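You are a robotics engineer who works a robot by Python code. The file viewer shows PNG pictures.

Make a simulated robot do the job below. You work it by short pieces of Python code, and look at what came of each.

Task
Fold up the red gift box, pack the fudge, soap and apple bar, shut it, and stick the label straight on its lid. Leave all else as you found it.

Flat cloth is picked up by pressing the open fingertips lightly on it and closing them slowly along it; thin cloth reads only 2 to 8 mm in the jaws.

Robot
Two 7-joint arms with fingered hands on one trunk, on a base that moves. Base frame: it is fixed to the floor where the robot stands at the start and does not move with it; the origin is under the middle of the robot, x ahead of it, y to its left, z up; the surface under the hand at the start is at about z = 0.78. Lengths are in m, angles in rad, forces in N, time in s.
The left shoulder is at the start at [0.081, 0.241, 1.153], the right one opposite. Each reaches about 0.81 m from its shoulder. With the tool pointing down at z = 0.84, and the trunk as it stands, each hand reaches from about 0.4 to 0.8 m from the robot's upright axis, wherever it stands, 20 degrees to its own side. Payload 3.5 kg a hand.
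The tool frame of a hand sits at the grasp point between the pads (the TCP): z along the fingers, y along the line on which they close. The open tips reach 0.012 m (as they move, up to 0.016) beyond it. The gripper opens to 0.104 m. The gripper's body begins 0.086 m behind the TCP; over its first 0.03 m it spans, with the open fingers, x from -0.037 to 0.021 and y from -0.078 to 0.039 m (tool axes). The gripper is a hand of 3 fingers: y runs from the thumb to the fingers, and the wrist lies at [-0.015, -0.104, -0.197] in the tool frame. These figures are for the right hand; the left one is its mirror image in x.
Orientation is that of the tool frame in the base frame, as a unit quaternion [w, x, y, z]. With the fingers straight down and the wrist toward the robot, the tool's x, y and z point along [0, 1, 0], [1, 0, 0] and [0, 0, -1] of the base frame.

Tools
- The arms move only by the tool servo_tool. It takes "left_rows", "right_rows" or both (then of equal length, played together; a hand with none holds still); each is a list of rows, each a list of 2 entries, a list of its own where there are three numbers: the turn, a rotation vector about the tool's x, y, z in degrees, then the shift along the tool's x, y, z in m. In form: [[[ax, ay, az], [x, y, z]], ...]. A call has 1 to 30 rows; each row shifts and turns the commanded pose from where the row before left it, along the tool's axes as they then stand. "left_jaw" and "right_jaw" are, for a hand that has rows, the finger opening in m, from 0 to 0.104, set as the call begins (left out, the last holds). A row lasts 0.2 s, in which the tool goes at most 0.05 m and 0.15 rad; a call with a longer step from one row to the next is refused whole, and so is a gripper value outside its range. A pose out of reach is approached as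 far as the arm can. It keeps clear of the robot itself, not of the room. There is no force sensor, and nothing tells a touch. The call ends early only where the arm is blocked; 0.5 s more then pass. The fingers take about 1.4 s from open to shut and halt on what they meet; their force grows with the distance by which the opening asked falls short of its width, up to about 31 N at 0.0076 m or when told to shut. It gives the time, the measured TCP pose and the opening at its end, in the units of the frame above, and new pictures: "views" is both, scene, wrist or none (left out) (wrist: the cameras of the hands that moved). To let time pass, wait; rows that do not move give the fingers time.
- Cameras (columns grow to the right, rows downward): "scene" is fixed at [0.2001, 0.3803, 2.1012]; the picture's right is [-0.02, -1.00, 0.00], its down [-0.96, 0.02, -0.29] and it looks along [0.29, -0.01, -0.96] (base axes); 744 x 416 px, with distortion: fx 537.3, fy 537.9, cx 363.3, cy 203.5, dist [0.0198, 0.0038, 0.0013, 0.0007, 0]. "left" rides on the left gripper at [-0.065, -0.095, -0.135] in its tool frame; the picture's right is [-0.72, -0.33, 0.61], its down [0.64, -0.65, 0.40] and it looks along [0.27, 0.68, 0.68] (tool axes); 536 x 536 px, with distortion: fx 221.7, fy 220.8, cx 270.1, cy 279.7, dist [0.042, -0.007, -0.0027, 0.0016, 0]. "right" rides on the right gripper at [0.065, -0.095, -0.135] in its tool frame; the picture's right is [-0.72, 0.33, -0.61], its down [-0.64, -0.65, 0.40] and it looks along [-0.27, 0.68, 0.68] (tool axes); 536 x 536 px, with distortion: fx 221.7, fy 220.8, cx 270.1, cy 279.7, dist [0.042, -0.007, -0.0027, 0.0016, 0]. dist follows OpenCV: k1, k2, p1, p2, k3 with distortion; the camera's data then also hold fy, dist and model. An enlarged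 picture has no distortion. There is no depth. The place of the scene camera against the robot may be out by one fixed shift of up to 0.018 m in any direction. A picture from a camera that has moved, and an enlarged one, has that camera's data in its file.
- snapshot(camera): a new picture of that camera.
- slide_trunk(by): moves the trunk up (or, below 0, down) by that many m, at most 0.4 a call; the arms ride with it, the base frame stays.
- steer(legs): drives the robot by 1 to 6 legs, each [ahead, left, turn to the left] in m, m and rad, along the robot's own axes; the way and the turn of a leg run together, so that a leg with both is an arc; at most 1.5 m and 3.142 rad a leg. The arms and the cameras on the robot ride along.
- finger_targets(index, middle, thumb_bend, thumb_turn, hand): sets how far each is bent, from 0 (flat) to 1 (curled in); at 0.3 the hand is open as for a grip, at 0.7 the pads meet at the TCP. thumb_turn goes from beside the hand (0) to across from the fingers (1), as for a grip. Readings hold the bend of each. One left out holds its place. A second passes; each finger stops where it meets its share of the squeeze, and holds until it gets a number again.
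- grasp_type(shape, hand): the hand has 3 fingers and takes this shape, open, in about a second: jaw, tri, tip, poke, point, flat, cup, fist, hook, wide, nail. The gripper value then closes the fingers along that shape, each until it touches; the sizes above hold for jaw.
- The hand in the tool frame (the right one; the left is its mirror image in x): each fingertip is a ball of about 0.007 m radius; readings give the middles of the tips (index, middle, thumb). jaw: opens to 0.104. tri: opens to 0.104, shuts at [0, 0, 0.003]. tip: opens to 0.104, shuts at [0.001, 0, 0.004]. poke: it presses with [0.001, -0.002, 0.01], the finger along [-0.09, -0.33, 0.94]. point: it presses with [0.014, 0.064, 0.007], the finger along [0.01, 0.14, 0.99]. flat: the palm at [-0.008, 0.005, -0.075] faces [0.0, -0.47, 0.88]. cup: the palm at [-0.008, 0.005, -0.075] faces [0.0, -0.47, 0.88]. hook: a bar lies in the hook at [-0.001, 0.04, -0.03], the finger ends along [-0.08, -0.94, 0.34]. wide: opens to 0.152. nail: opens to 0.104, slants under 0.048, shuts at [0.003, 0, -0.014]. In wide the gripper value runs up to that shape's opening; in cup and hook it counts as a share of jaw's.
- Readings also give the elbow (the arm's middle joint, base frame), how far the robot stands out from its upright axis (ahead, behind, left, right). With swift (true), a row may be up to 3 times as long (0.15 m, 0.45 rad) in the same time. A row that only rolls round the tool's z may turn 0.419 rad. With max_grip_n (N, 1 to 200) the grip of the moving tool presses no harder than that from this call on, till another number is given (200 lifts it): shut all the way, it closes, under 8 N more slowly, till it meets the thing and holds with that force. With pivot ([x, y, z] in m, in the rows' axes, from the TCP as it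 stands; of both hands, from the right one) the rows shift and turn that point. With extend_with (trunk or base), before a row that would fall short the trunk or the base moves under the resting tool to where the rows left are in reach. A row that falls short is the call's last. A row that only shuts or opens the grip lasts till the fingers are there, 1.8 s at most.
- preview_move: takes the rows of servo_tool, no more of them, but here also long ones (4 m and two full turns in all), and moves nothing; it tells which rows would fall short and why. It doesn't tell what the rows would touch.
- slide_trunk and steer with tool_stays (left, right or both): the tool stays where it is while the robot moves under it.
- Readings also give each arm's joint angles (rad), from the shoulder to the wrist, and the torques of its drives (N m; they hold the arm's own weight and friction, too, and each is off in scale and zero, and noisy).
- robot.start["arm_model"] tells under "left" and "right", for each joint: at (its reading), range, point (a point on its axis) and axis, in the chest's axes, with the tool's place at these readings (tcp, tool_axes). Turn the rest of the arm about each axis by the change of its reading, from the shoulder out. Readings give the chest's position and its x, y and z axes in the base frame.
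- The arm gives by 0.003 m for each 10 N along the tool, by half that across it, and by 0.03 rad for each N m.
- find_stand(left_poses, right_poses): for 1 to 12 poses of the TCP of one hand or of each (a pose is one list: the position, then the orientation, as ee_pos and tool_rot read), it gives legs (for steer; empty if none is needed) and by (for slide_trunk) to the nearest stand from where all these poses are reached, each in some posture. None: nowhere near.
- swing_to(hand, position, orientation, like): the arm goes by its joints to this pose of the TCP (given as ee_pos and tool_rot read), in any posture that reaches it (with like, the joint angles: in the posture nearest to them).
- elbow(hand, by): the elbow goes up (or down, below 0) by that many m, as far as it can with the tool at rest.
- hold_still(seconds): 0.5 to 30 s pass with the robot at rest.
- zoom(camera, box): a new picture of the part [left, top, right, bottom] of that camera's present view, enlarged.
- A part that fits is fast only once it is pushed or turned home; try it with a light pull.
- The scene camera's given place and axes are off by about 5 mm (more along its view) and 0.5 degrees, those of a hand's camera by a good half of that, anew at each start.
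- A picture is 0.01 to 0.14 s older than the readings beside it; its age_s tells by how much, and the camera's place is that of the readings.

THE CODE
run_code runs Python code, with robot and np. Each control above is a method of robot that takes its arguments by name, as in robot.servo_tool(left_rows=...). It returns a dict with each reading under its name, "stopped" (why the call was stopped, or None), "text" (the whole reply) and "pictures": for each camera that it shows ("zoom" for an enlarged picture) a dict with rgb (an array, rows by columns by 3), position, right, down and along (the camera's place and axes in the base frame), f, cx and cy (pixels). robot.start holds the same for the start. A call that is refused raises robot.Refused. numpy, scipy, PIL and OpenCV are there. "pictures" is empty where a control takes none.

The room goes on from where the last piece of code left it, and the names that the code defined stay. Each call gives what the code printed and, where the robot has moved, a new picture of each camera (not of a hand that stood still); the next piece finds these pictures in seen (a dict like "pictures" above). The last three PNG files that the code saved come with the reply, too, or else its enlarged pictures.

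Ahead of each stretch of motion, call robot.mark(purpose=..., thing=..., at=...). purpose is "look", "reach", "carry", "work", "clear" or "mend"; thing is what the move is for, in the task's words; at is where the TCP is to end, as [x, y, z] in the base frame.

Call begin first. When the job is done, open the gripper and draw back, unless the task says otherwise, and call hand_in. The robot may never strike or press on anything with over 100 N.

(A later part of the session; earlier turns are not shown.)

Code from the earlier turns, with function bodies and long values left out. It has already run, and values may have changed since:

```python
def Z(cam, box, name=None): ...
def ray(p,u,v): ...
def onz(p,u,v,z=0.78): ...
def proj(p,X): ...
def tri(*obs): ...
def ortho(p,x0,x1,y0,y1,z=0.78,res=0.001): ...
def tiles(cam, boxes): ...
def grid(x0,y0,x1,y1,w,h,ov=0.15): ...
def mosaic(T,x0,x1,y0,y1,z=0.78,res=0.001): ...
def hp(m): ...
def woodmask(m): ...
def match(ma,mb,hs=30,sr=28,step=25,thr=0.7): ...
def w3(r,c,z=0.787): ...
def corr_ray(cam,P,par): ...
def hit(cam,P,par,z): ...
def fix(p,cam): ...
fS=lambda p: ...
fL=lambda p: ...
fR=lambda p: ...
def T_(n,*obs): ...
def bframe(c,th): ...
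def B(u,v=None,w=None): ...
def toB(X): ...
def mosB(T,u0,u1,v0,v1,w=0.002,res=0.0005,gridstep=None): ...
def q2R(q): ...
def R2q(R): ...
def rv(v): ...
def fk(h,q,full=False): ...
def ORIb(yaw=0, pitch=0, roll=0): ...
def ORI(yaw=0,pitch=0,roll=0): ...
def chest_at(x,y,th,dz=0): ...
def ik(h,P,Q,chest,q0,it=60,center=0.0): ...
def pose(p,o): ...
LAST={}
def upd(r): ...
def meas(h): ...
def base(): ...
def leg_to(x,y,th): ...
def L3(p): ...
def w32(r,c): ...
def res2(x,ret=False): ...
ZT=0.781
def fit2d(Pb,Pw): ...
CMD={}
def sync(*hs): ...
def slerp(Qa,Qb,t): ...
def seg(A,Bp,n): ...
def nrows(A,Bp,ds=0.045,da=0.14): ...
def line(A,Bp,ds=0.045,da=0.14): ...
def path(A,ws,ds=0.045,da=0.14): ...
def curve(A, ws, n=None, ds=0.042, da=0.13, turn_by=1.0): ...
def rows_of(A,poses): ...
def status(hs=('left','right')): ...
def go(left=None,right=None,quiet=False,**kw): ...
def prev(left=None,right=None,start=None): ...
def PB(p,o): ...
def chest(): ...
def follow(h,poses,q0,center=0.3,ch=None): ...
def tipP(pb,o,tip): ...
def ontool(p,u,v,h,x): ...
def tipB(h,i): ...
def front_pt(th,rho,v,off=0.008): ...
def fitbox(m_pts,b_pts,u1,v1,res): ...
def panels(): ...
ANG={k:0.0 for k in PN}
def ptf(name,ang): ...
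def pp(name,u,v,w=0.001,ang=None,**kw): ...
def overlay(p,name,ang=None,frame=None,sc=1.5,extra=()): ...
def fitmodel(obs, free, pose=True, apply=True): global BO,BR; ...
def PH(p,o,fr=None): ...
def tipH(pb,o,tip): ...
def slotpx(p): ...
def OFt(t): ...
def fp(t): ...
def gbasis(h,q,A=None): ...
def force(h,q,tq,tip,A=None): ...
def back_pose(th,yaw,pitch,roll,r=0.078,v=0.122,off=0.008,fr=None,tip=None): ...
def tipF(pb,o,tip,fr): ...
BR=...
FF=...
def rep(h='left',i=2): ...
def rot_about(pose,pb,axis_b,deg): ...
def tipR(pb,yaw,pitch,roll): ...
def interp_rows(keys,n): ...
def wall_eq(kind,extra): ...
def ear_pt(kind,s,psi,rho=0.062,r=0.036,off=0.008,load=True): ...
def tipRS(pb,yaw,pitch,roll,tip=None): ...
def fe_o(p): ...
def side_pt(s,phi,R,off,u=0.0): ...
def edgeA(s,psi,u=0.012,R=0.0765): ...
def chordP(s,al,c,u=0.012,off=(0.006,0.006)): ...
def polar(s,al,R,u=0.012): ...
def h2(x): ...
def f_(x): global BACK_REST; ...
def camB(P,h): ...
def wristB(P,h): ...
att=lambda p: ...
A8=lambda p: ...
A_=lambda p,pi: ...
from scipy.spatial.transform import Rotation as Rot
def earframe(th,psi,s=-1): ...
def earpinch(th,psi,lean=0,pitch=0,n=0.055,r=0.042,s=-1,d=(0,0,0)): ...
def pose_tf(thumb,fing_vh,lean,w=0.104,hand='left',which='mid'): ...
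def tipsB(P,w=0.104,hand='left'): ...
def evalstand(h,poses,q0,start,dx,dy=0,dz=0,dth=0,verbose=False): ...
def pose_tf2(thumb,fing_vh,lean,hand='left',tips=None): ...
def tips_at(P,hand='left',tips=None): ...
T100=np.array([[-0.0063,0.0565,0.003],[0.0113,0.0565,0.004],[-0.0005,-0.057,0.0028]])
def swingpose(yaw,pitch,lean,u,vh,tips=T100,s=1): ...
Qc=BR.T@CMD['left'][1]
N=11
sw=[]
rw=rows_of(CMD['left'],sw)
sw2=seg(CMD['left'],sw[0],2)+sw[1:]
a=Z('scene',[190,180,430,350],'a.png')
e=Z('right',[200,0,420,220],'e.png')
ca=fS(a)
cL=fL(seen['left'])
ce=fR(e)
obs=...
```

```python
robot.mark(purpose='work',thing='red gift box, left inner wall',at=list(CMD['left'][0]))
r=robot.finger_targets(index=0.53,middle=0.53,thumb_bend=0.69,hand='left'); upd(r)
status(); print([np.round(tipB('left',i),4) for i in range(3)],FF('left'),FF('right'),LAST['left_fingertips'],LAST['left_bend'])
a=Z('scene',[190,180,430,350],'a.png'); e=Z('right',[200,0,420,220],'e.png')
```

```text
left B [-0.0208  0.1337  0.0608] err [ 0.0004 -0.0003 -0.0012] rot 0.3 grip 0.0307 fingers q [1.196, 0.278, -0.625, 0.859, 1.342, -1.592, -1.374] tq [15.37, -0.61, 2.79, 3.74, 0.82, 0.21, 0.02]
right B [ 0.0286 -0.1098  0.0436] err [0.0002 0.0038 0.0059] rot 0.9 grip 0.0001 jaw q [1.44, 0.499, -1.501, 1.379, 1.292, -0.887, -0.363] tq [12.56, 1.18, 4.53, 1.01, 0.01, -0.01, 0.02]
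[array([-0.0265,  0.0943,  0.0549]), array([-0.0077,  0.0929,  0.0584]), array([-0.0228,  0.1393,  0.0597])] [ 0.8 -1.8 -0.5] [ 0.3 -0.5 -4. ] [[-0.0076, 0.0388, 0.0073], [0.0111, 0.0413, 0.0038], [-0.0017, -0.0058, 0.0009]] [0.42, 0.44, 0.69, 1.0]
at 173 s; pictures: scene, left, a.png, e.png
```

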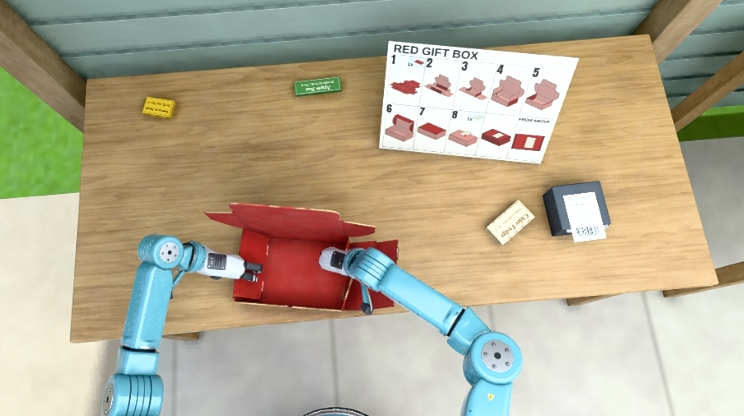

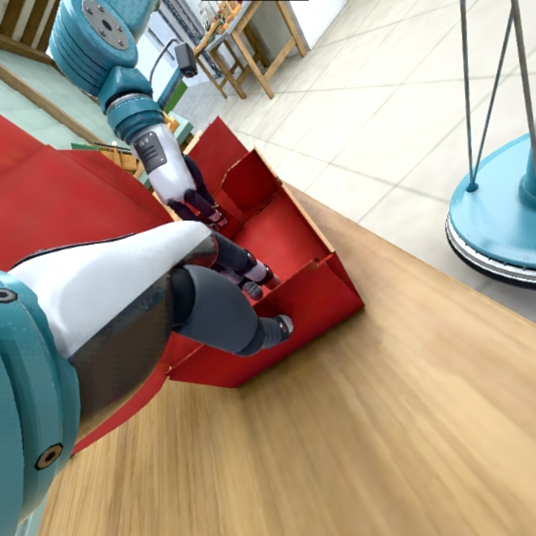

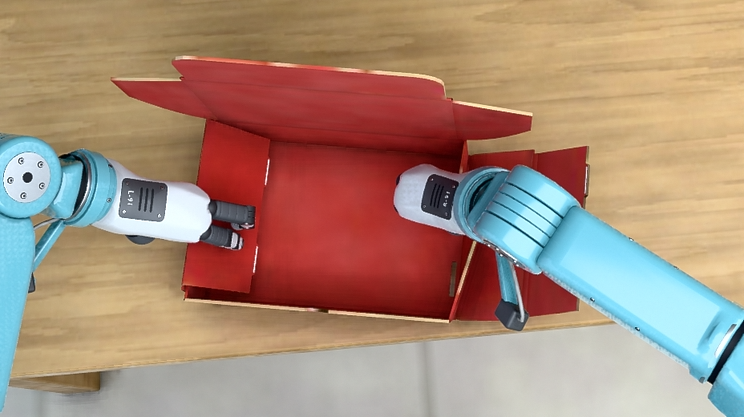

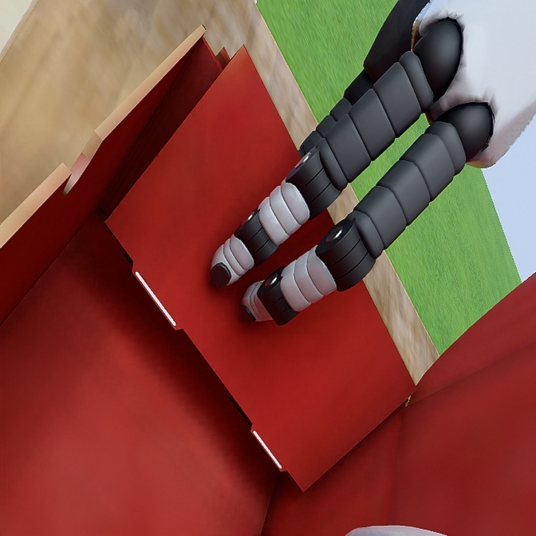

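```python
P1=(CMD['left'][0]+BR@np.array([0.004,-0.007,-0.013]),BR@Rot.from_euler('z',-90,degrees=True).as_matrix()@np.array([[0,1,0],[1,0,0],[0,0,-1.]]))
robot.mark(purpose='work',thing='red gift box, left inner wall',at=list(P1[0]))
r=go(left=seg(CMD['left'],P1,6)+[P1],left_jaw=0.0)
print([np.round(tipB('left',i),4) for i in range(3)],FF('left'),FF('right'),LAST['left_fingertips'],LAST['left_bend'])
a=Z('scene',[190,180,430,350],'a.png'); e=Z('right',[200,0,420,220],'e.png')
```

```text
left B [-0.0168  0.1282  0.0499] err [0.0004 0.0012 0.0009] rot 0.3 grip 0.0468 jaw q [1.225, 0.236, -0.654, 0.773, 1.316, -1.583, -1.445] tq [12.76, -1.94, 1.67, 2.81, 0.78, 0.33, 0.05]
[array([-0.0214,  0.0857,  0.0428]), array([-0.0055,  0.0887,  0.0459]), array([-0.0162,  0.1353,  0.0481])] [ 1.  -4.4 -5.8] [-0.4  0.3 -3.2] [[-0.0048, 0.0425, 0.0072], [0.0111, 0.0395, 0.0041], [0.0006, -0.0071, 0.0018]] [0.4, 0.46, 0.68, 1.0]
at 175 s; pictures: scene, left, a.png, e.png
```

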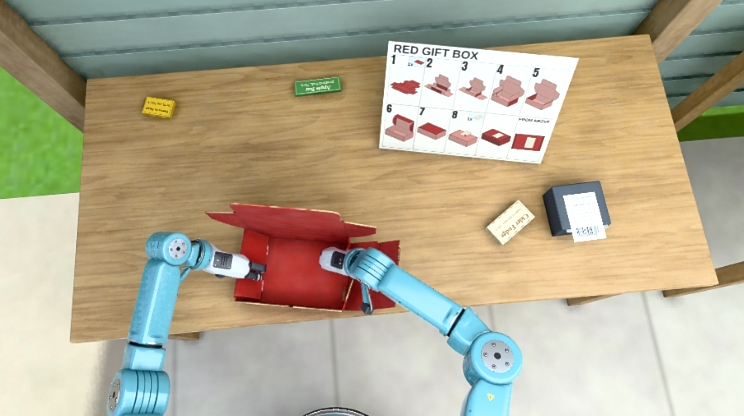

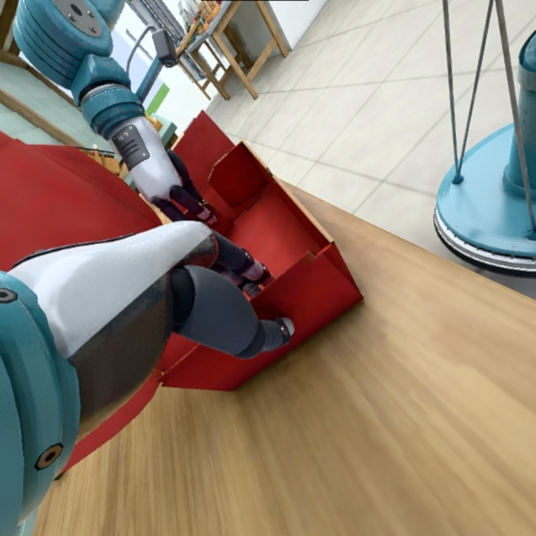

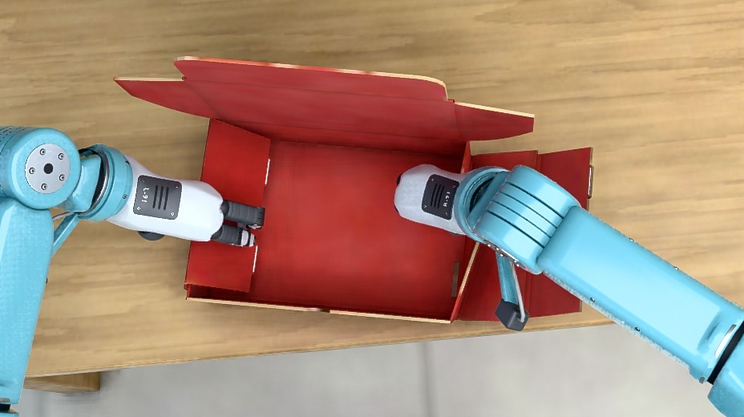

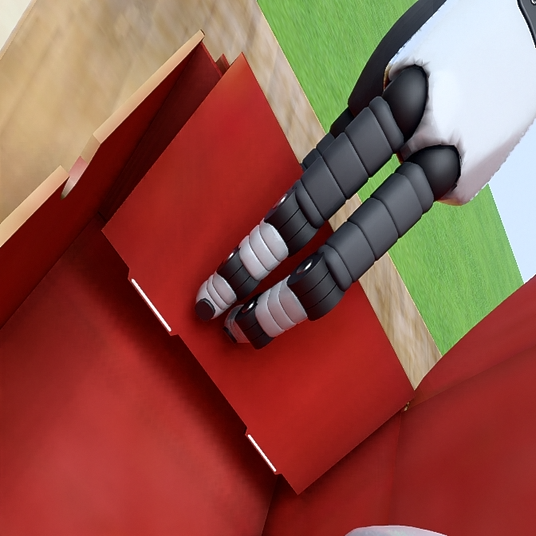

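```python
t=robot.preview_move(left_rows=[[[0,0,0],[0,0,0]]]); print([np.round(toB(np.array(x)),4) for x in t['left fingertips at the last pose, as now bent (base frame)']])
g=Z('left',[270,215,370,315],'g.png'); e=Z('right',[255,0,335,80],'e.png'); g2=Z('left',[140,330,250,440],'g2.png')
```

```text
[array([-0.0222,  0.0859,  0.042 ]), array([-0.0063,  0.0884,  0.044 ]), array([-0.0187,  0.1345,  0.047 ])]
at 175 s; pictures: scene, g.png, e.png, g2.png
```

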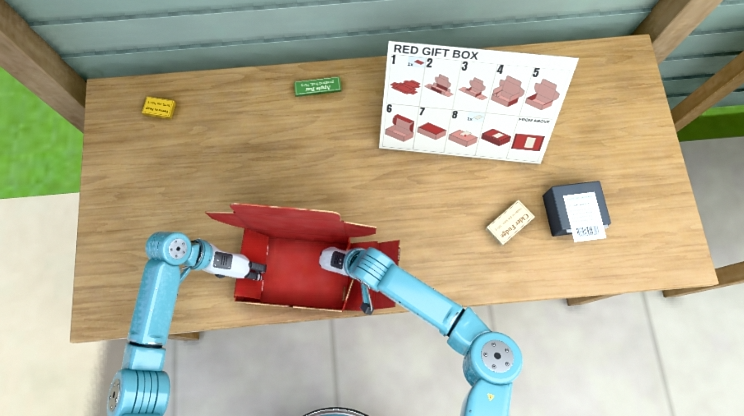

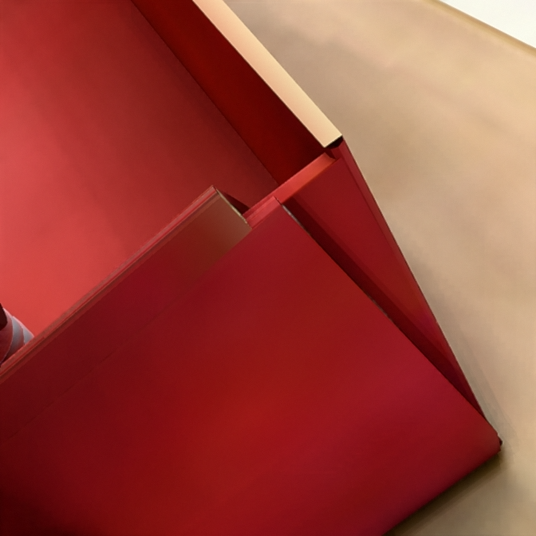

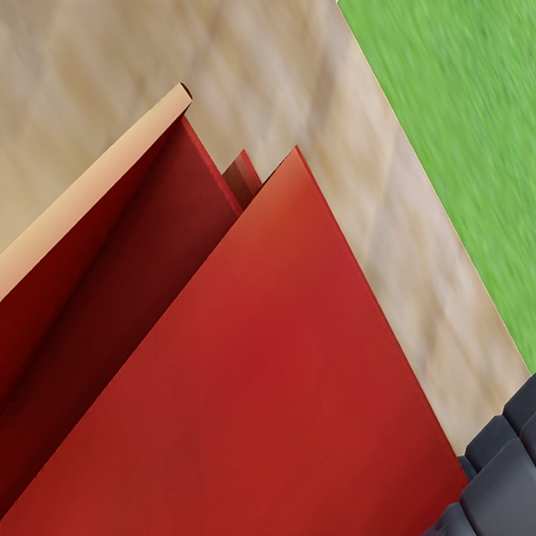

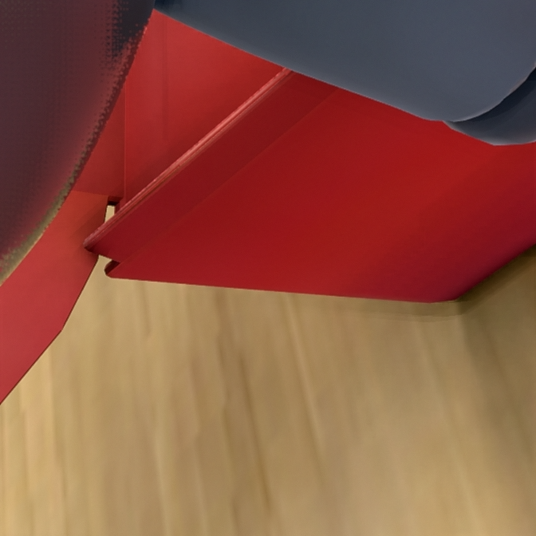

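```python
def rot_pose(P,pb,axis_b,deg):
    Rm=BR@Rot.from_rotvec(np.radians(deg)*np.array(axis_b,float)).as_matrix()@BR.T; c=B(np.array(pb,float))
    return (c+Rm@(P[0]-c),Rm@P[1])
P2=rot_pose(CMD['left'],(-0.014,0.087,0.043),(1,0,0),-18)
P2=(P2[0]+BR@np.array([0,0.002,0.003]),P2[1])
print(tips_at(P2),np.round(wristB(P2,'left'),3))
pl=seg(CMD['left'],P2,3)+[P2]*2
print(robot.preview_move(left_rows=rows_of(CMD['left'],pl))['text'])
robot.mark(purpose='work',thing='red gift box, left inner wall',at=list(P2[0]))
r=go(left=pl,left_jaw=0.0,max_grip_n=200)
print([np.round(tipB('left',i),4) for i in range(3)],FF('left'),FF('right'),LAST['left_fingertips'],LAST['left_bend'])
a=Z('scene',[190,180,430,350],'a.png'); e=Z('right',[200,0,420,220],'e.png')
```

```text
[[-0.022   0.0863  0.0457]
 [-0.0061  0.0901  0.0477]
 [-0.0166  0.1351  0.0355]] [-0.002  0.289  0.195]
every row is in reach
left fingertips at the last pose, as now bent (base frame): [[0.396, 0.621, 0.827], [0.412, 0.623, 0.828], [0.405, 0.668, 0.816]]
left B [-0.0166  0.1305  0.0437] err [0.0006 0.0016 0.0043] rot 0.7 grip 0.0457 jaw q [1.372, 0.14, -0.565, 0.169, 1.51, -1.606, -1.881] tq [10.73, -2.97, 0.55, 2.13, 0.28, -0.01, 0.01]
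[array([-0.0232,  0.0931,  0.0481]), array([-0.0065,  0.0935,  0.0503]), array([-0.0168,  0.1308,  0.0444])] [-0.  -6.1 -9.2] [-1.5  1.4 -3.4] [[-0.0065, 0.0371, 0.007], [0.0102, 0.0373, 0.0048], [-0.0002, 0.0, -0.0007]] [0.44, 0.47, 0.76, 1.0]
at 177 s; pictures: scene, left, a.png, e.png
```

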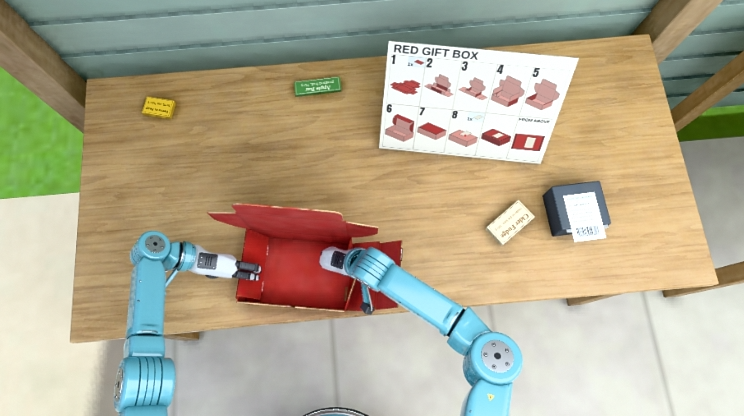

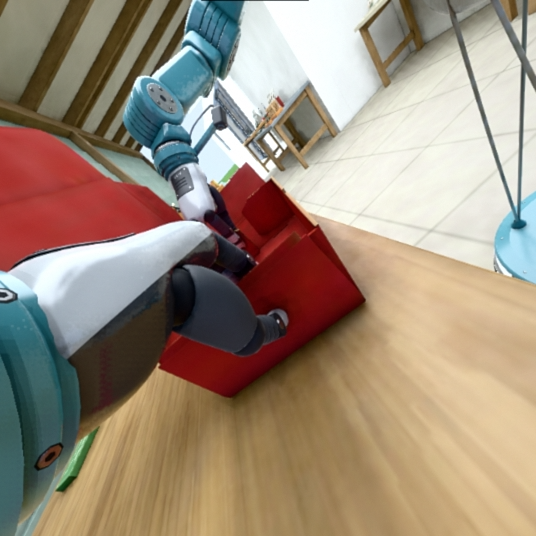

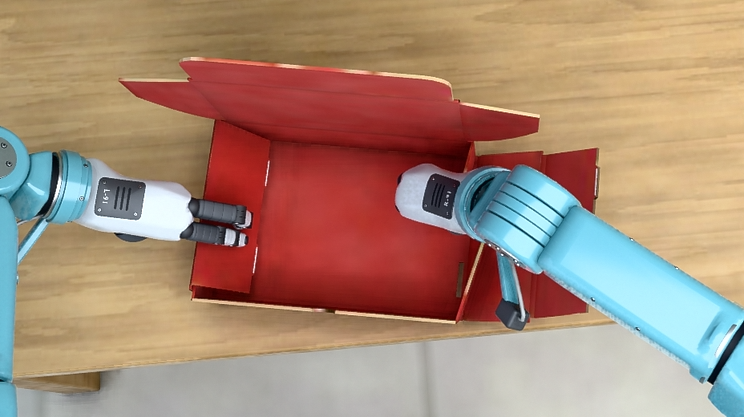

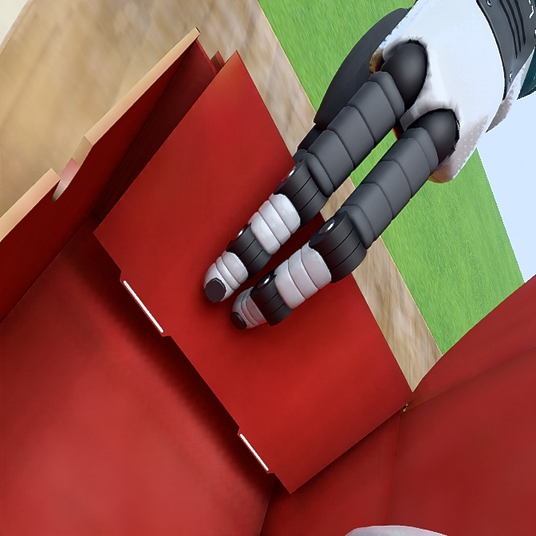

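```python
print(LAST['right_fingertips'],LAST['right_bend'])
t=robot.preview_move(left_rows=[[[0,0,0],[0,0,0]]]); print([np.round(toB(np.array(x)),4) for x in t['left fingertips at the last pose, as now bent (base frame)']])
g=Z('left',[270,200,370,310],'g.png'); e=Z('right',[255,0,335,80],'e.png'); g2=Z('scene',[228,260,288,315],'g2.png')
```

```text
[[0.0057, 0.0022, 0.0034], [-0.0111, 0.004, 0.0031], [0.0006, -0.0093, 0.0033]] [0.7, 0.71, 0.69, 1.0]
[array([-0.0237,  0.0918,  0.043 ]), array([-0.0067,  0.0924,  0.046 ]), array([-0.0182,  0.1295,  0.04  ])]
at 177 s; pictures: scene, g.png, e.png, g2.png
```

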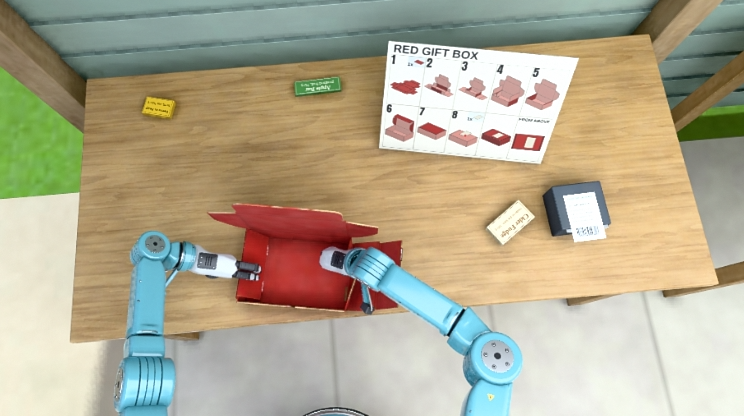

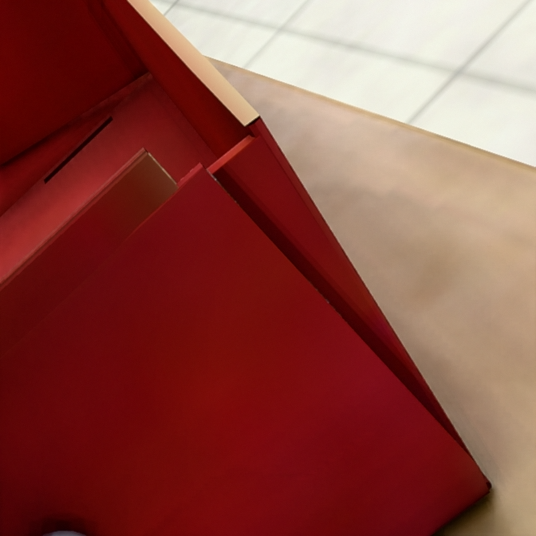

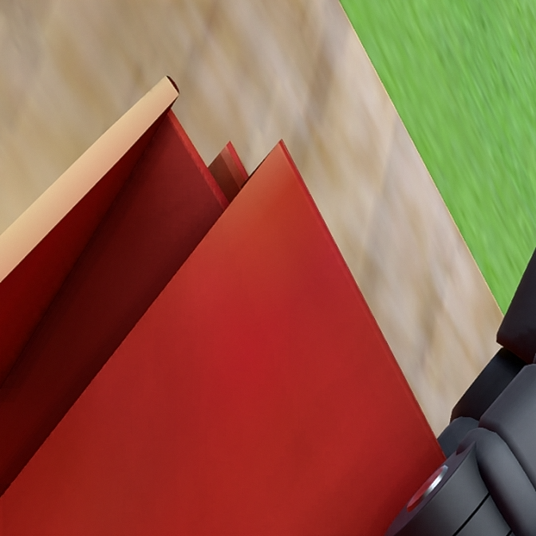

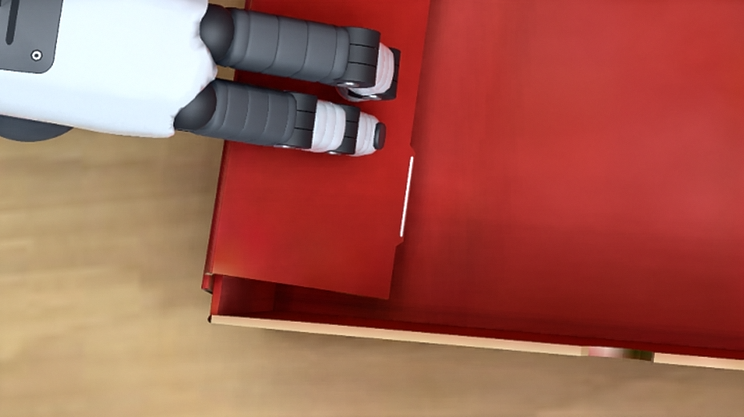

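```python
cg=fL(g); ce=fR(e); cs=fS(g2)
def T3(*o):
    x=tri(*o); x=x[0] if isinstance(x,tuple) else x
    return np.round(toB(x),4)
print('side top',T3((cg,203,165),(ce,231,142),(cs,203,290)))
print('apex',T3((cg,147,151),(ce,281,140),(cs,211,274)))
print('front top',T3((cg,255,118),(ce,172,80),(cs,210,320)))
print('base corner',np.round(toB(onz(cg,489,490,ZT+0.001)),4))
print('strip root',np.round(toB(onz(cg,178,184,ZT+0.080)),4), np.round(toB(onz(cg,203,165,ZT+0.080)),4))
ca=fS(a); print('inner edge',np.round(toB(onz(cs,389,298,ZT+0.025)),4))
```

```text
side top [-0.0761  0.1257  0.0799]
apex [-0.072   0.1225  0.0858]
front top [-0.0851  0.1229  0.0783]
base corner [-0.0757  0.1291  0.001 ]
strip root [-0.0733  0.1284  0.08  ] [-0.0773  0.1293  0.08  ]
inner edge [-0.0711  0.0794  0.025 ]
at 177 s; pictures: none, as the robot has not moved
```

```python
robot.mark(purpose='work',thing='red gift box, left inner wall',at=list(CMD['left'][0]))
r=robot.finger_targets(index=0.66,middle=0.66,hand='left'); upd(r)
status(); print([np.round(tipB('left',i),4) for i in range(3)],FF('left'),FF('right'),LAST['left_fingertips'],LAST['left_bend'])
a=Z('scene',[190,180,430,350],'a.png'); e=Z('right',[200,0,420,220],'e.png')
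```

```text
left B [-0.017   0.1301  0.0438] err [0.0001 0.0012 0.0044] rot 0.4 grip 0.0221 fingers q [1.375, 0.138, -0.564, 0.159, 1.511, -1.606, -1.887] tq [11.41, -2.83, 0.25, 2.1, 0.02, 0.2, 0.14]
right B [ 0.0293 -0.1117  0.0416] err [0.0008 0.0018 0.0039] rot 0.9 grip 0.0001 jaw q [1.44, 0.499, -1.501, 1.374, 1.292, -0.888, -0.363] tq [12.53, -0.93, 4.71, 2.31, 0.41, 0.25, 0.04]
[array([-0.0232,  0.0929,  0.0499]), array([-0.0057,  0.0932,  0.0492]), array([-0.0187,  0.1295,  0.0447])] [ 0.4 -5.  -9.4] [-1.1  1.8 -3.7] [[-0.0061, 0.0373, 0.0054], [0.0114, 0.0368, 0.0061], [-0.0017, 0.0009, -0.0007]] [0.46, 0.47, 0.76, 1.0]
at 178 s; pictures: scene, left, a.png, e.png
```

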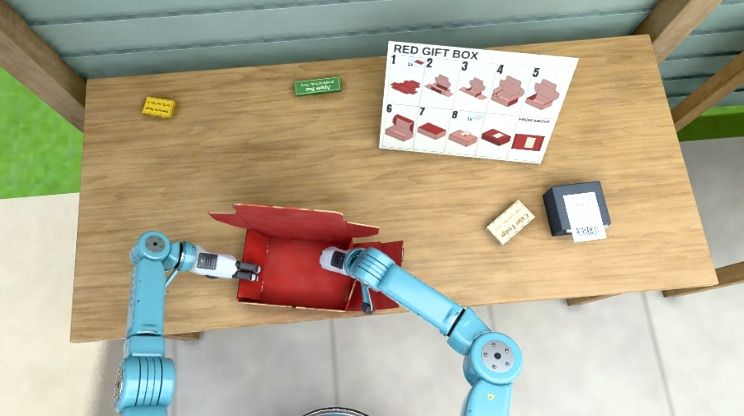

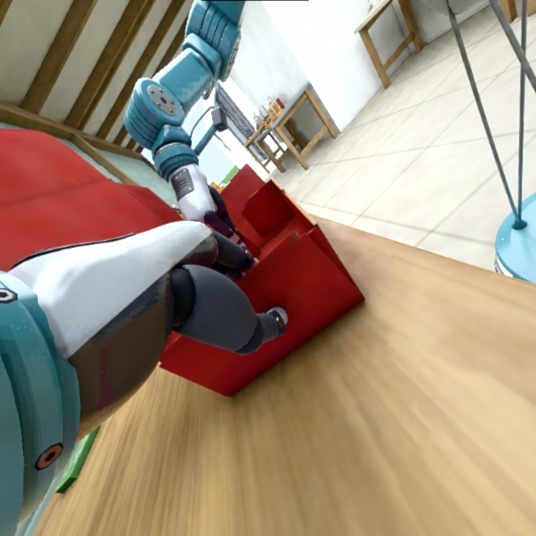

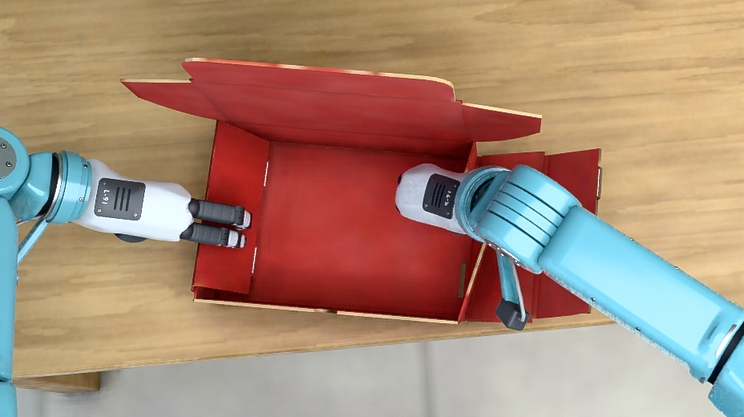

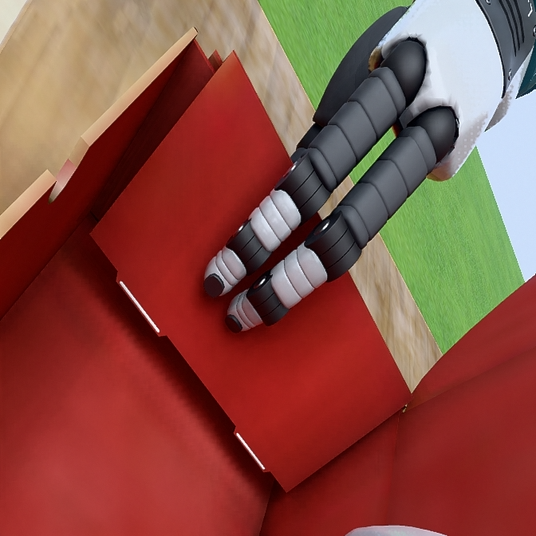

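```python
ca=fS(a); cL=fL(seen['left']); ce=fR(e)
ANG.update(sideL=90,stripL=20,inL=124,front=83)
obs=[(ca,462,280,'base',-0.0433,-0.1195,0.002),(cL,365,300,'base',-0.0825,0.1265,0.0),(cL,230,397,'base',0.0825,0.1265,0.0),
(ca,458,323,'front',-0.1595,-0.123,0.001),(ca,194,300,'front',-0.1595,0.123,0.001),(cL,318,225,'front',-0.1595,0.123,0.001),(ce,195,30,'front',-0.1595,0.123,0.001),
(ca,476,142,'back',0.159,-0.123,0.001),
(ca,121,81,'dustL',0.288,0.1837,0.001),(ca,541,116,'dustR',0.288,-0.1837,0.001),
(ca,270,141,'inL',0.0757,0.2868,0.001),(ca,248,294,'inL',-0.0757,0.2868,0.001),(ce,286,492,'inL',0.0757,0.2868,0.0),(ce,89,235,'inL',-0.0757,0.2868,0.0),
(ca,217,121,'sideL',0.0825,0.2043,0.0),(ca,192,291,'sideL',-0.0825,0.2043,0.0),(cL,160,367,'sideL',0.0825,0.2043,0.0),(cL,308,234,'sideL',-0.0825,0.2043,0.0),(ca,600,149,'inR',0.0757,-0.2868,0.001),(ca,545,153,'sideR',0.0825,-0.2043,0.001)]
fitmodel(obs,['front','back','sideL','inL','lid','sideR','inR'],pose=True)
print([np.round(tipB('left',i),4) for i in range(3)],[np.round(tipB('right',i),4) for i in range(3)])
C=CMD['right']
e1=(C[0]+BR@np.array([0.003,0,0.007]),C[1]); e2=(C[0]+BR@np.array([0.0055,0,0.012]),C[1])
robot.mark(purpose='clear',thing='red gift box, back right ear',at=list(e2[0]))
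r=go(right=[e1,e2]); print(FF('right'),FF('left'))
a=Z('scene',[190,180,430,350],'a.png')
```

```text
shift [ 0.0032 -0.0045] turn -1.12 {'front': 83.7, 'back': 92.5, 'sideL': 89.6, 'inL': 128.6, 'lid': -1.1, 'sideR': 32.8, 'inR': 6.8} res mm [0.7 2.  2.1 1.3 1.4 0.3 3.4 1.2 1.5 1.6 0.3 1.6 2.2 3.4 4.5 2.8 2.  0.5 0.6 1. ]
BO [0.4129 0.5266 0.781 ] heading -6.46
[array([-0.0284,  0.0969,  0.0499]), array([-0.0109,  0.0974,  0.0492]), array([-0.0246,  0.1335,  0.0447])] [array([ 0.0238, -0.1041,  0.0368]), array([ 0.0396, -0.1068,  0.0412]), array([ 0.0261, -0.1162,  0.0394])]
right B [ 0.0336 -0.1054  0.0518] err [0.0008 0.0032 0.0021] rot 0.6 grip 0.0001 jaw q [1.456, 0.49, -1.489, 1.353, 1.319, -0.909, -0.387] tq [15.77, -0.66, 6.75, 3.01, 0.42, 0.69, 0.03]
[-1.5  1.4  2.5] [ 0.6 -4.1 -8.6]
at 179 s; pictures: scene, right, a.png
```

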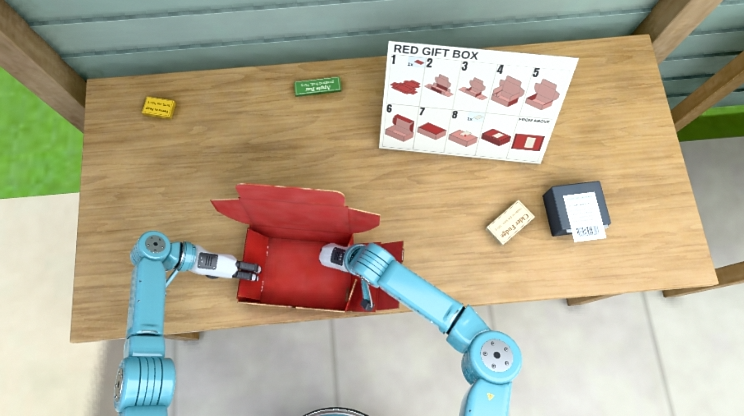

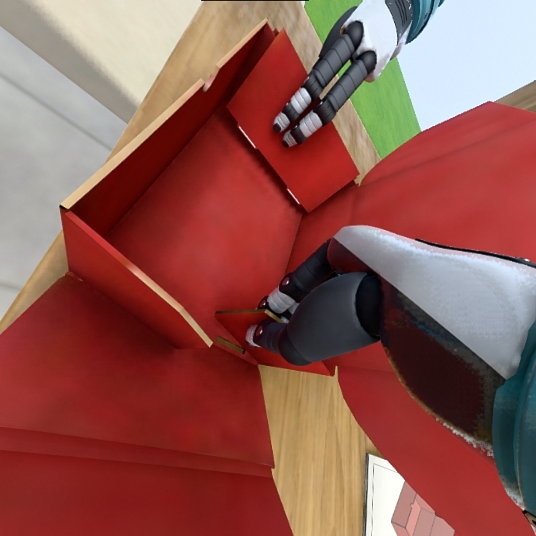

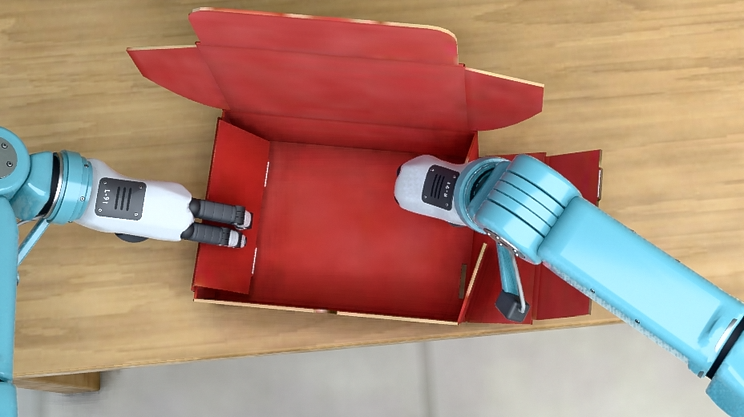

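```python
C=CMD['right']
robot.mark(purpose='clear',thing='red gift box, back right ear',at=list(C[0]+np.array([0,0,0.07])))
r=go(right=[C],right_jaw=0.024,quiet=True)
hov=PB((0.028,-0.085,0.122),(80,0,0))
pr=path(C,[(C[0]+np.array([0,0,0.035]),C[1]),hov])
r=go(right=pr); print(FF('left'))
mL0=meas('left')
robot.mark(purpose='reach',thing='red gift box, left ridge',at=list(hov[0]))
r=robot.steer(legs=[[0.11,0,0]],tool_stays='both'); upd(r)
print(r['stopped'],r['robot x, y, heading']); sync('right'); status(); print(FF('left'), np.round(meas('left')[0]-mL0[0],4),LAST['left_fingertips'])
a=Z('scene',[190,180,430,350],'a.png')
```

```text
right B [ 0.0265 -0.0832  0.1252] err [-0.0015  0.0018  0.0032] rot 0.7 grip 0.0236 jaw q [1.497, 0.466, -1.316, 1.239, 1.641, -1.054, -0.557] tq [14.99, 0.79, 5.76, 2.12, 0.24, 0.49, 0.05]
[ 0.2 -2.4 -7.4]
None [-0.1733, 0.4801, 0.065]
left B [-0.023   0.1331  0.0444] err [0.     0.0002 0.005 ] rot 0.5 grip 0.0209 fingers q [1.428, 0.101, -0.562, 0.028, 1.499, -1.599, -1.955] tq [12.76, -0.27, 0.54, 2.82, 0.11, 0.21, 0.12]
right B [ 0.0268 -0.0831  0.1248] err [0. 0. 0.] rot 0.0 grip 0.0231 jaw q [1.497, 0.475, -1.318, 1.26, 1.634, -1.052, -0.543] tq [15.72, 0.72, 6.05, 2.2, 0.28, 0.35, 0.05]
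[ 0.9 -1.4 -5.9] [0.0003 0.0003 0.001 ] [[-0.007, 0.0367, 0.0062], [0.0114, 0.0368, 0.0061], [-0.001, 0.003, -0.0025]]
at 182 s; pictures: scene, right, a.png
```

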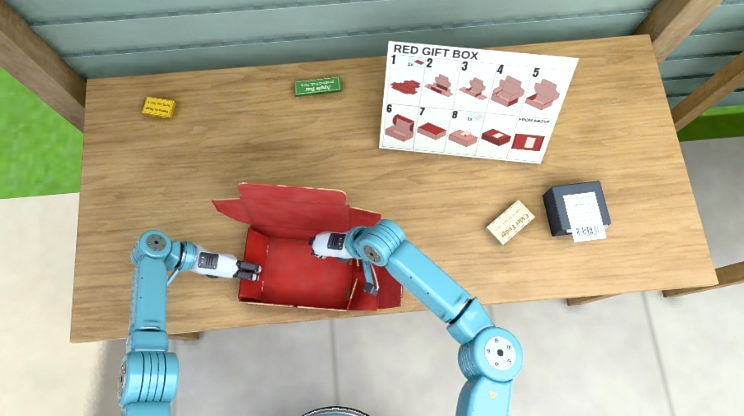

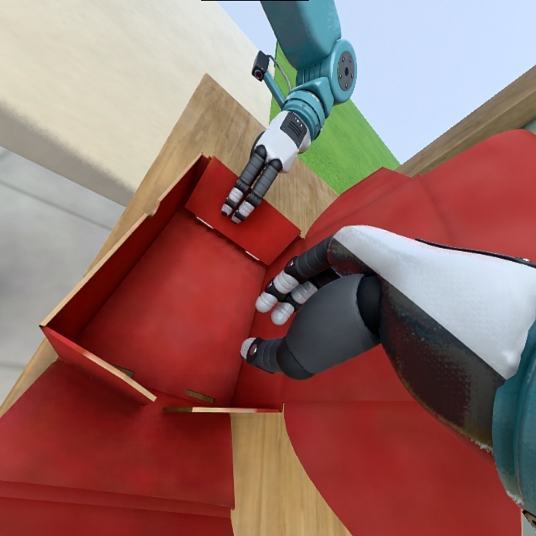

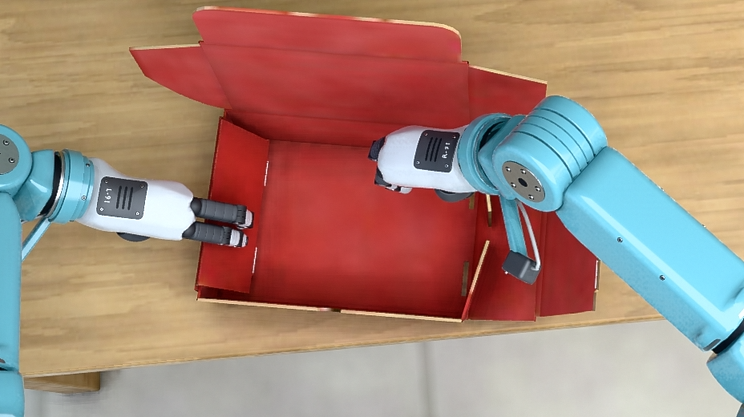

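```python
print(r['text'])
P3=rot_pose(CMD['left'],(-0.022,0.115,0.045),(1,0,0),12)
print(tips_at(P3),np.round(wristB(P3,'left'),3))
print(robot.preview_move(left_rows=rows_of(CMD['left'],seg(CMD['left'],P3,2)))['text'])
```

```text
t: 182.3
left_ee_pos: [0.405, 0.6615, 0.8254]
left_tool_rot: [0.152, 0.987, -0.047, -0.007]
left_grip_width: 0.0209
left_shape: fingers
left_bend: [0.46, 0.47, 0.76, 1.0]
left_fingertips: [[-0.007, 0.0367, 0.0062], [0.0114, 0.0368, 0.0061], [-0.001, 0.003, -0.0025]]
left_joint angles: [1.428, 0.101, -0.562, 0.028, 1.499, -1.599, -1.955]
left_joint torques: [12.76, -0.27, 0.54, 2.82, 0.11, 0.21, 0.12]
left_elbow: [0.1833, 0.7589, 1.0861]
right_ee_pos: [0.4302, 0.441, 0.9058]
right_tool_rot: [0.006, 0.144, 0.99, 0.003]
right_grip_width: 0.0231
right_shape: jaw
right_bend: [0.6, 0.61, 0.61, 1.0]
right_fingertips: [[0.0076, 0.0193, 0.0049], [-0.0113, 0.0192, 0.0038], [0.001, -0.0198, 0.0038]]
right_joint angles: [1.497, 0.475, -1.318, 1.26, 1.634, -1.052, -0.543]
right_joint torques: [15.72, 0.72, 6.05, 2.2, 0.28, 0.35, 0.05]
right_elbow: [0.2038, 0.1494, 1.0913]
trunk travel left (down, up): [-0.25, 0.504]
robot x, y, heading: [-0.1733, 0.4801, 0.065]
stands out: [0.681, 0.24, 0.347, 0.426]
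chest position: [-0.1142, 0.4854, 1.1561]
chest axes: [[0.9832, 0.0655, -0.1703], [-0.0664, 0.9978, -0.0001], [0.1699, 0.0114, 0.9854]]
cut short: leg 1
[[-0.0293  0.0965  0.0409]
 [-0.0109  0.0967  0.0411]
 [-0.024   0.131   0.046 ]] [-0.011  0.258  0.228]
left hand would fall short: row 1, 2 (row 1: joint 4 at its end (1 is at the shoulder); short by 0.003 m and 0.087 rad; another posture of the arm reaches the last pose; with extend_with the robot looks for a place from which the rows are in reach)
left fingertips at the last pose, as now bent (base frame): [[0.395, 0.626, 0.824], [0.413, 0.625, 0.824], [0.404, 0.66, 0.829]]
at 182 s; pictures: scene
```

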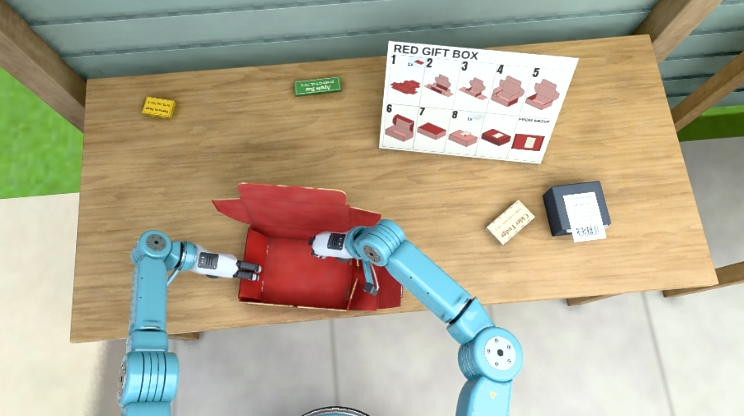

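```python
ql=np.array(LAST['left_joint angles'])
o=fk('left',ql,full=True); print(type(o),len(o))
for q4 in (0.03,0.1,0.15,0.2,0.25,0.3,0.35,0.4,0.5,0.6):
    q=ql.copy(); q[3]=q4; o=fk('left',q,full=True); pts=np.array(o[2]); print(q4,round(float(np.linalg.norm(pts[5]-pts[1])),4))
for d in ([0.003,0,0],[0.006,0,-0.002],[0.01,0,0],[-0.005,0,0]):
    Pn=(CMD['left'][0]+np.array(d),CMD['left'][1])
    print(d,robot.preview_move(left_rows=rows_of(CMD['left'],[Pn,CMD['left'],(CMD['left'][0]-np.array([0.01,0,0]),CMD['left'][1])]))['text'][:260])
```

```text
<class 'tuple'> 4
0.03 0.5808
0.1 0.5821
0.15 0.5826
0.2 0.5828
0.25 0.5826
0.3 0.582
0.35 0.5811
0.4 0.5798
0.5 0.5762
0.6 0.5711
[0.003, 0, 0] every row is in reach
left fingertips at the last pose, as now bent (base frame): [[0.385, 0.626, 0.828], [0.403, 0.625, 0.828], [0.394, 0.66, 0.826]]
[0.006, 0, -0.002] left hand would fall short: row 1 (row 1: the arm is stretched; short by 0.004 m and 0.0 rad; another posture of the arm reaches the last pose; with extend_with the robot looks for a place from which the rows are in reach)
left fingertips at the last pose, as 
[0.01, 0, 0] left hand would fall short: row 1 (row 1: the arm is stretched; short by 0.008 m and 0.0 rad; another posture of the arm reaches the last pose; with extend_with the robot looks for a place from which the rows are in reach)
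left fingertips at the last pose, as 
[-0.005, 0, 0] left hand would fall short: row 1 (row 1: joint 4 at its end (1 is at the shoulder); short by 0.004 m and 0.0 rad; another posture of the arm reaches the last pose; with extend_with the robot looks for a place from which the rows are in reach)
left fingertips
at 182 s; pictures: scene
```

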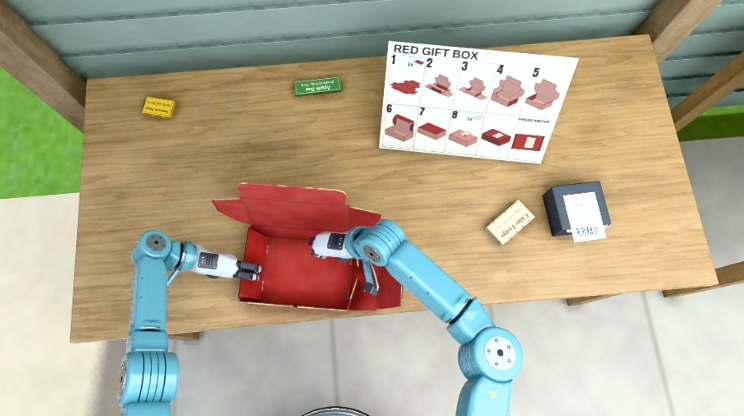

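```python
C=CMD['left']
pl=[(C[0]+np.array([0.003,0,0]),C[1]),(C[0]+np.array([-0.001,0,0]),C[1]),(C[0]+np.array([-0.008,0,0]),C[1])]
print(robot.preview_move(left_rows=rows_of(C,pl))['text'][:200])
robot.mark(purpose='mend',thing='left elbow at its stop',at=list(pl[-1][0]))
r=go(left=pl)
if LAST['left_joint angles'][3]>0.3:
    mL0=meas('left')
    robot.mark(purpose='reach',thing='red gift box, left ridge',at=list(hov[0]))
    r=robot.steer(legs=[[0.11,0,0]],tool_stays='both'); upd(r)
    print(r['stopped'],r['robot x, y, heading'],r.get('cut short')); sync('right'); status(); dL=meas('left')[0]-mL0[0]; print(FF('left'), np.round(dL,4),LAST['left_fingertips'])
a=Z('scene',[190,180,430,350],'a.png')
```

```text
every row is in reach
left fingertips at the last pose, as now bent (base frame): [[0.387, 0.626, 0.828], [0.405, 0.625, 0.828], [0.396, 0.66, 0.826]]
left B [-0.0294  0.1314  0.042 ] err [ 0.0015 -0.0007  0.0026] rot 0.6 grip 0.02 fingers q [1.201, 0.251, -0.564, 0.579, 1.552, -1.606, -1.674] tq [13.33, 0.98, 1.89, 2.7, 0.54, -0.33, 0.1]
None [-0.0652, 0.4876, 0.062] None
left B [-0.0301  0.13    0.043 ] err [ 0.0009 -0.002   0.0036] rot 0.5 grip 0.0189 fingers q [0.747, 0.508, -0.468, 1.466, 1.602, -1.545, -1.278] tq [10.79, 2.45, 3.31, 2.92, 0.55, 0.02, 0.1]
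right B [ 0.0259 -0.0847  0.1247] err [0. 0. 0.] rot 0.0 grip 0.0231 jaw q [1.456, 0.726, -1.367, 1.859, 1.443, -0.99, -0.134] tq [12.49, 0.82, 6.28, 1.65, 0.15, 0.51, 0.0]
[-0.3 -0.4 -1.3] [-0.0008 -0.0013  0.001 ] [[-0.0074, 0.0361, 0.0055], [0.0117, 0.0344, 0.0065], [-0.0015, 0.0042, -0.002]]
at 186 s; pictures: scene, left, a.png
```

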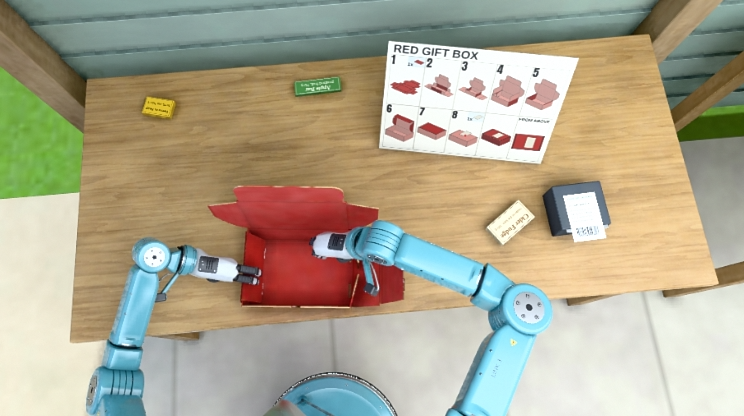

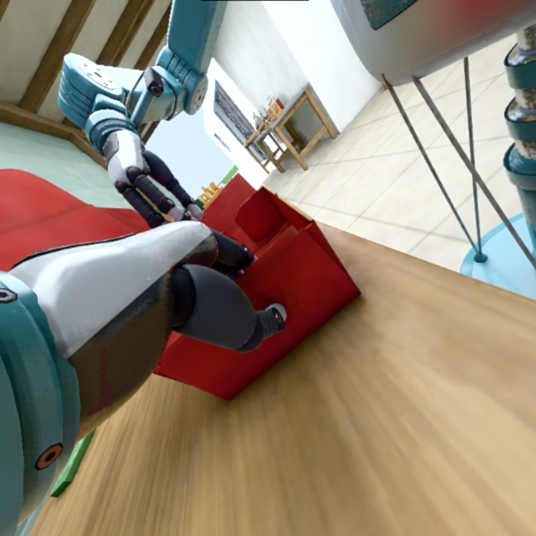

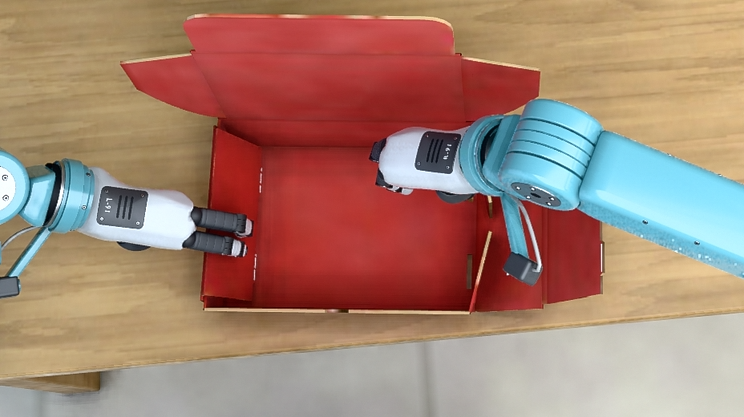

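```python
CMD['left']=(CMD['left'][0]+dL*np.array([1,1,0]),CMD['left'][1])
pR=robot.snapshot(camera='right')['pictures']['right']; cR=fR(pR)
g=Z('scene',[228,215,298,320],'g.png'); e=Z('right',[170,120,330,280],'e.png'); g3=Z('left',[270,200,370,310],'g3.png')
```

```text
at 186 s; pictures: g.png, e.png, g3.png
```

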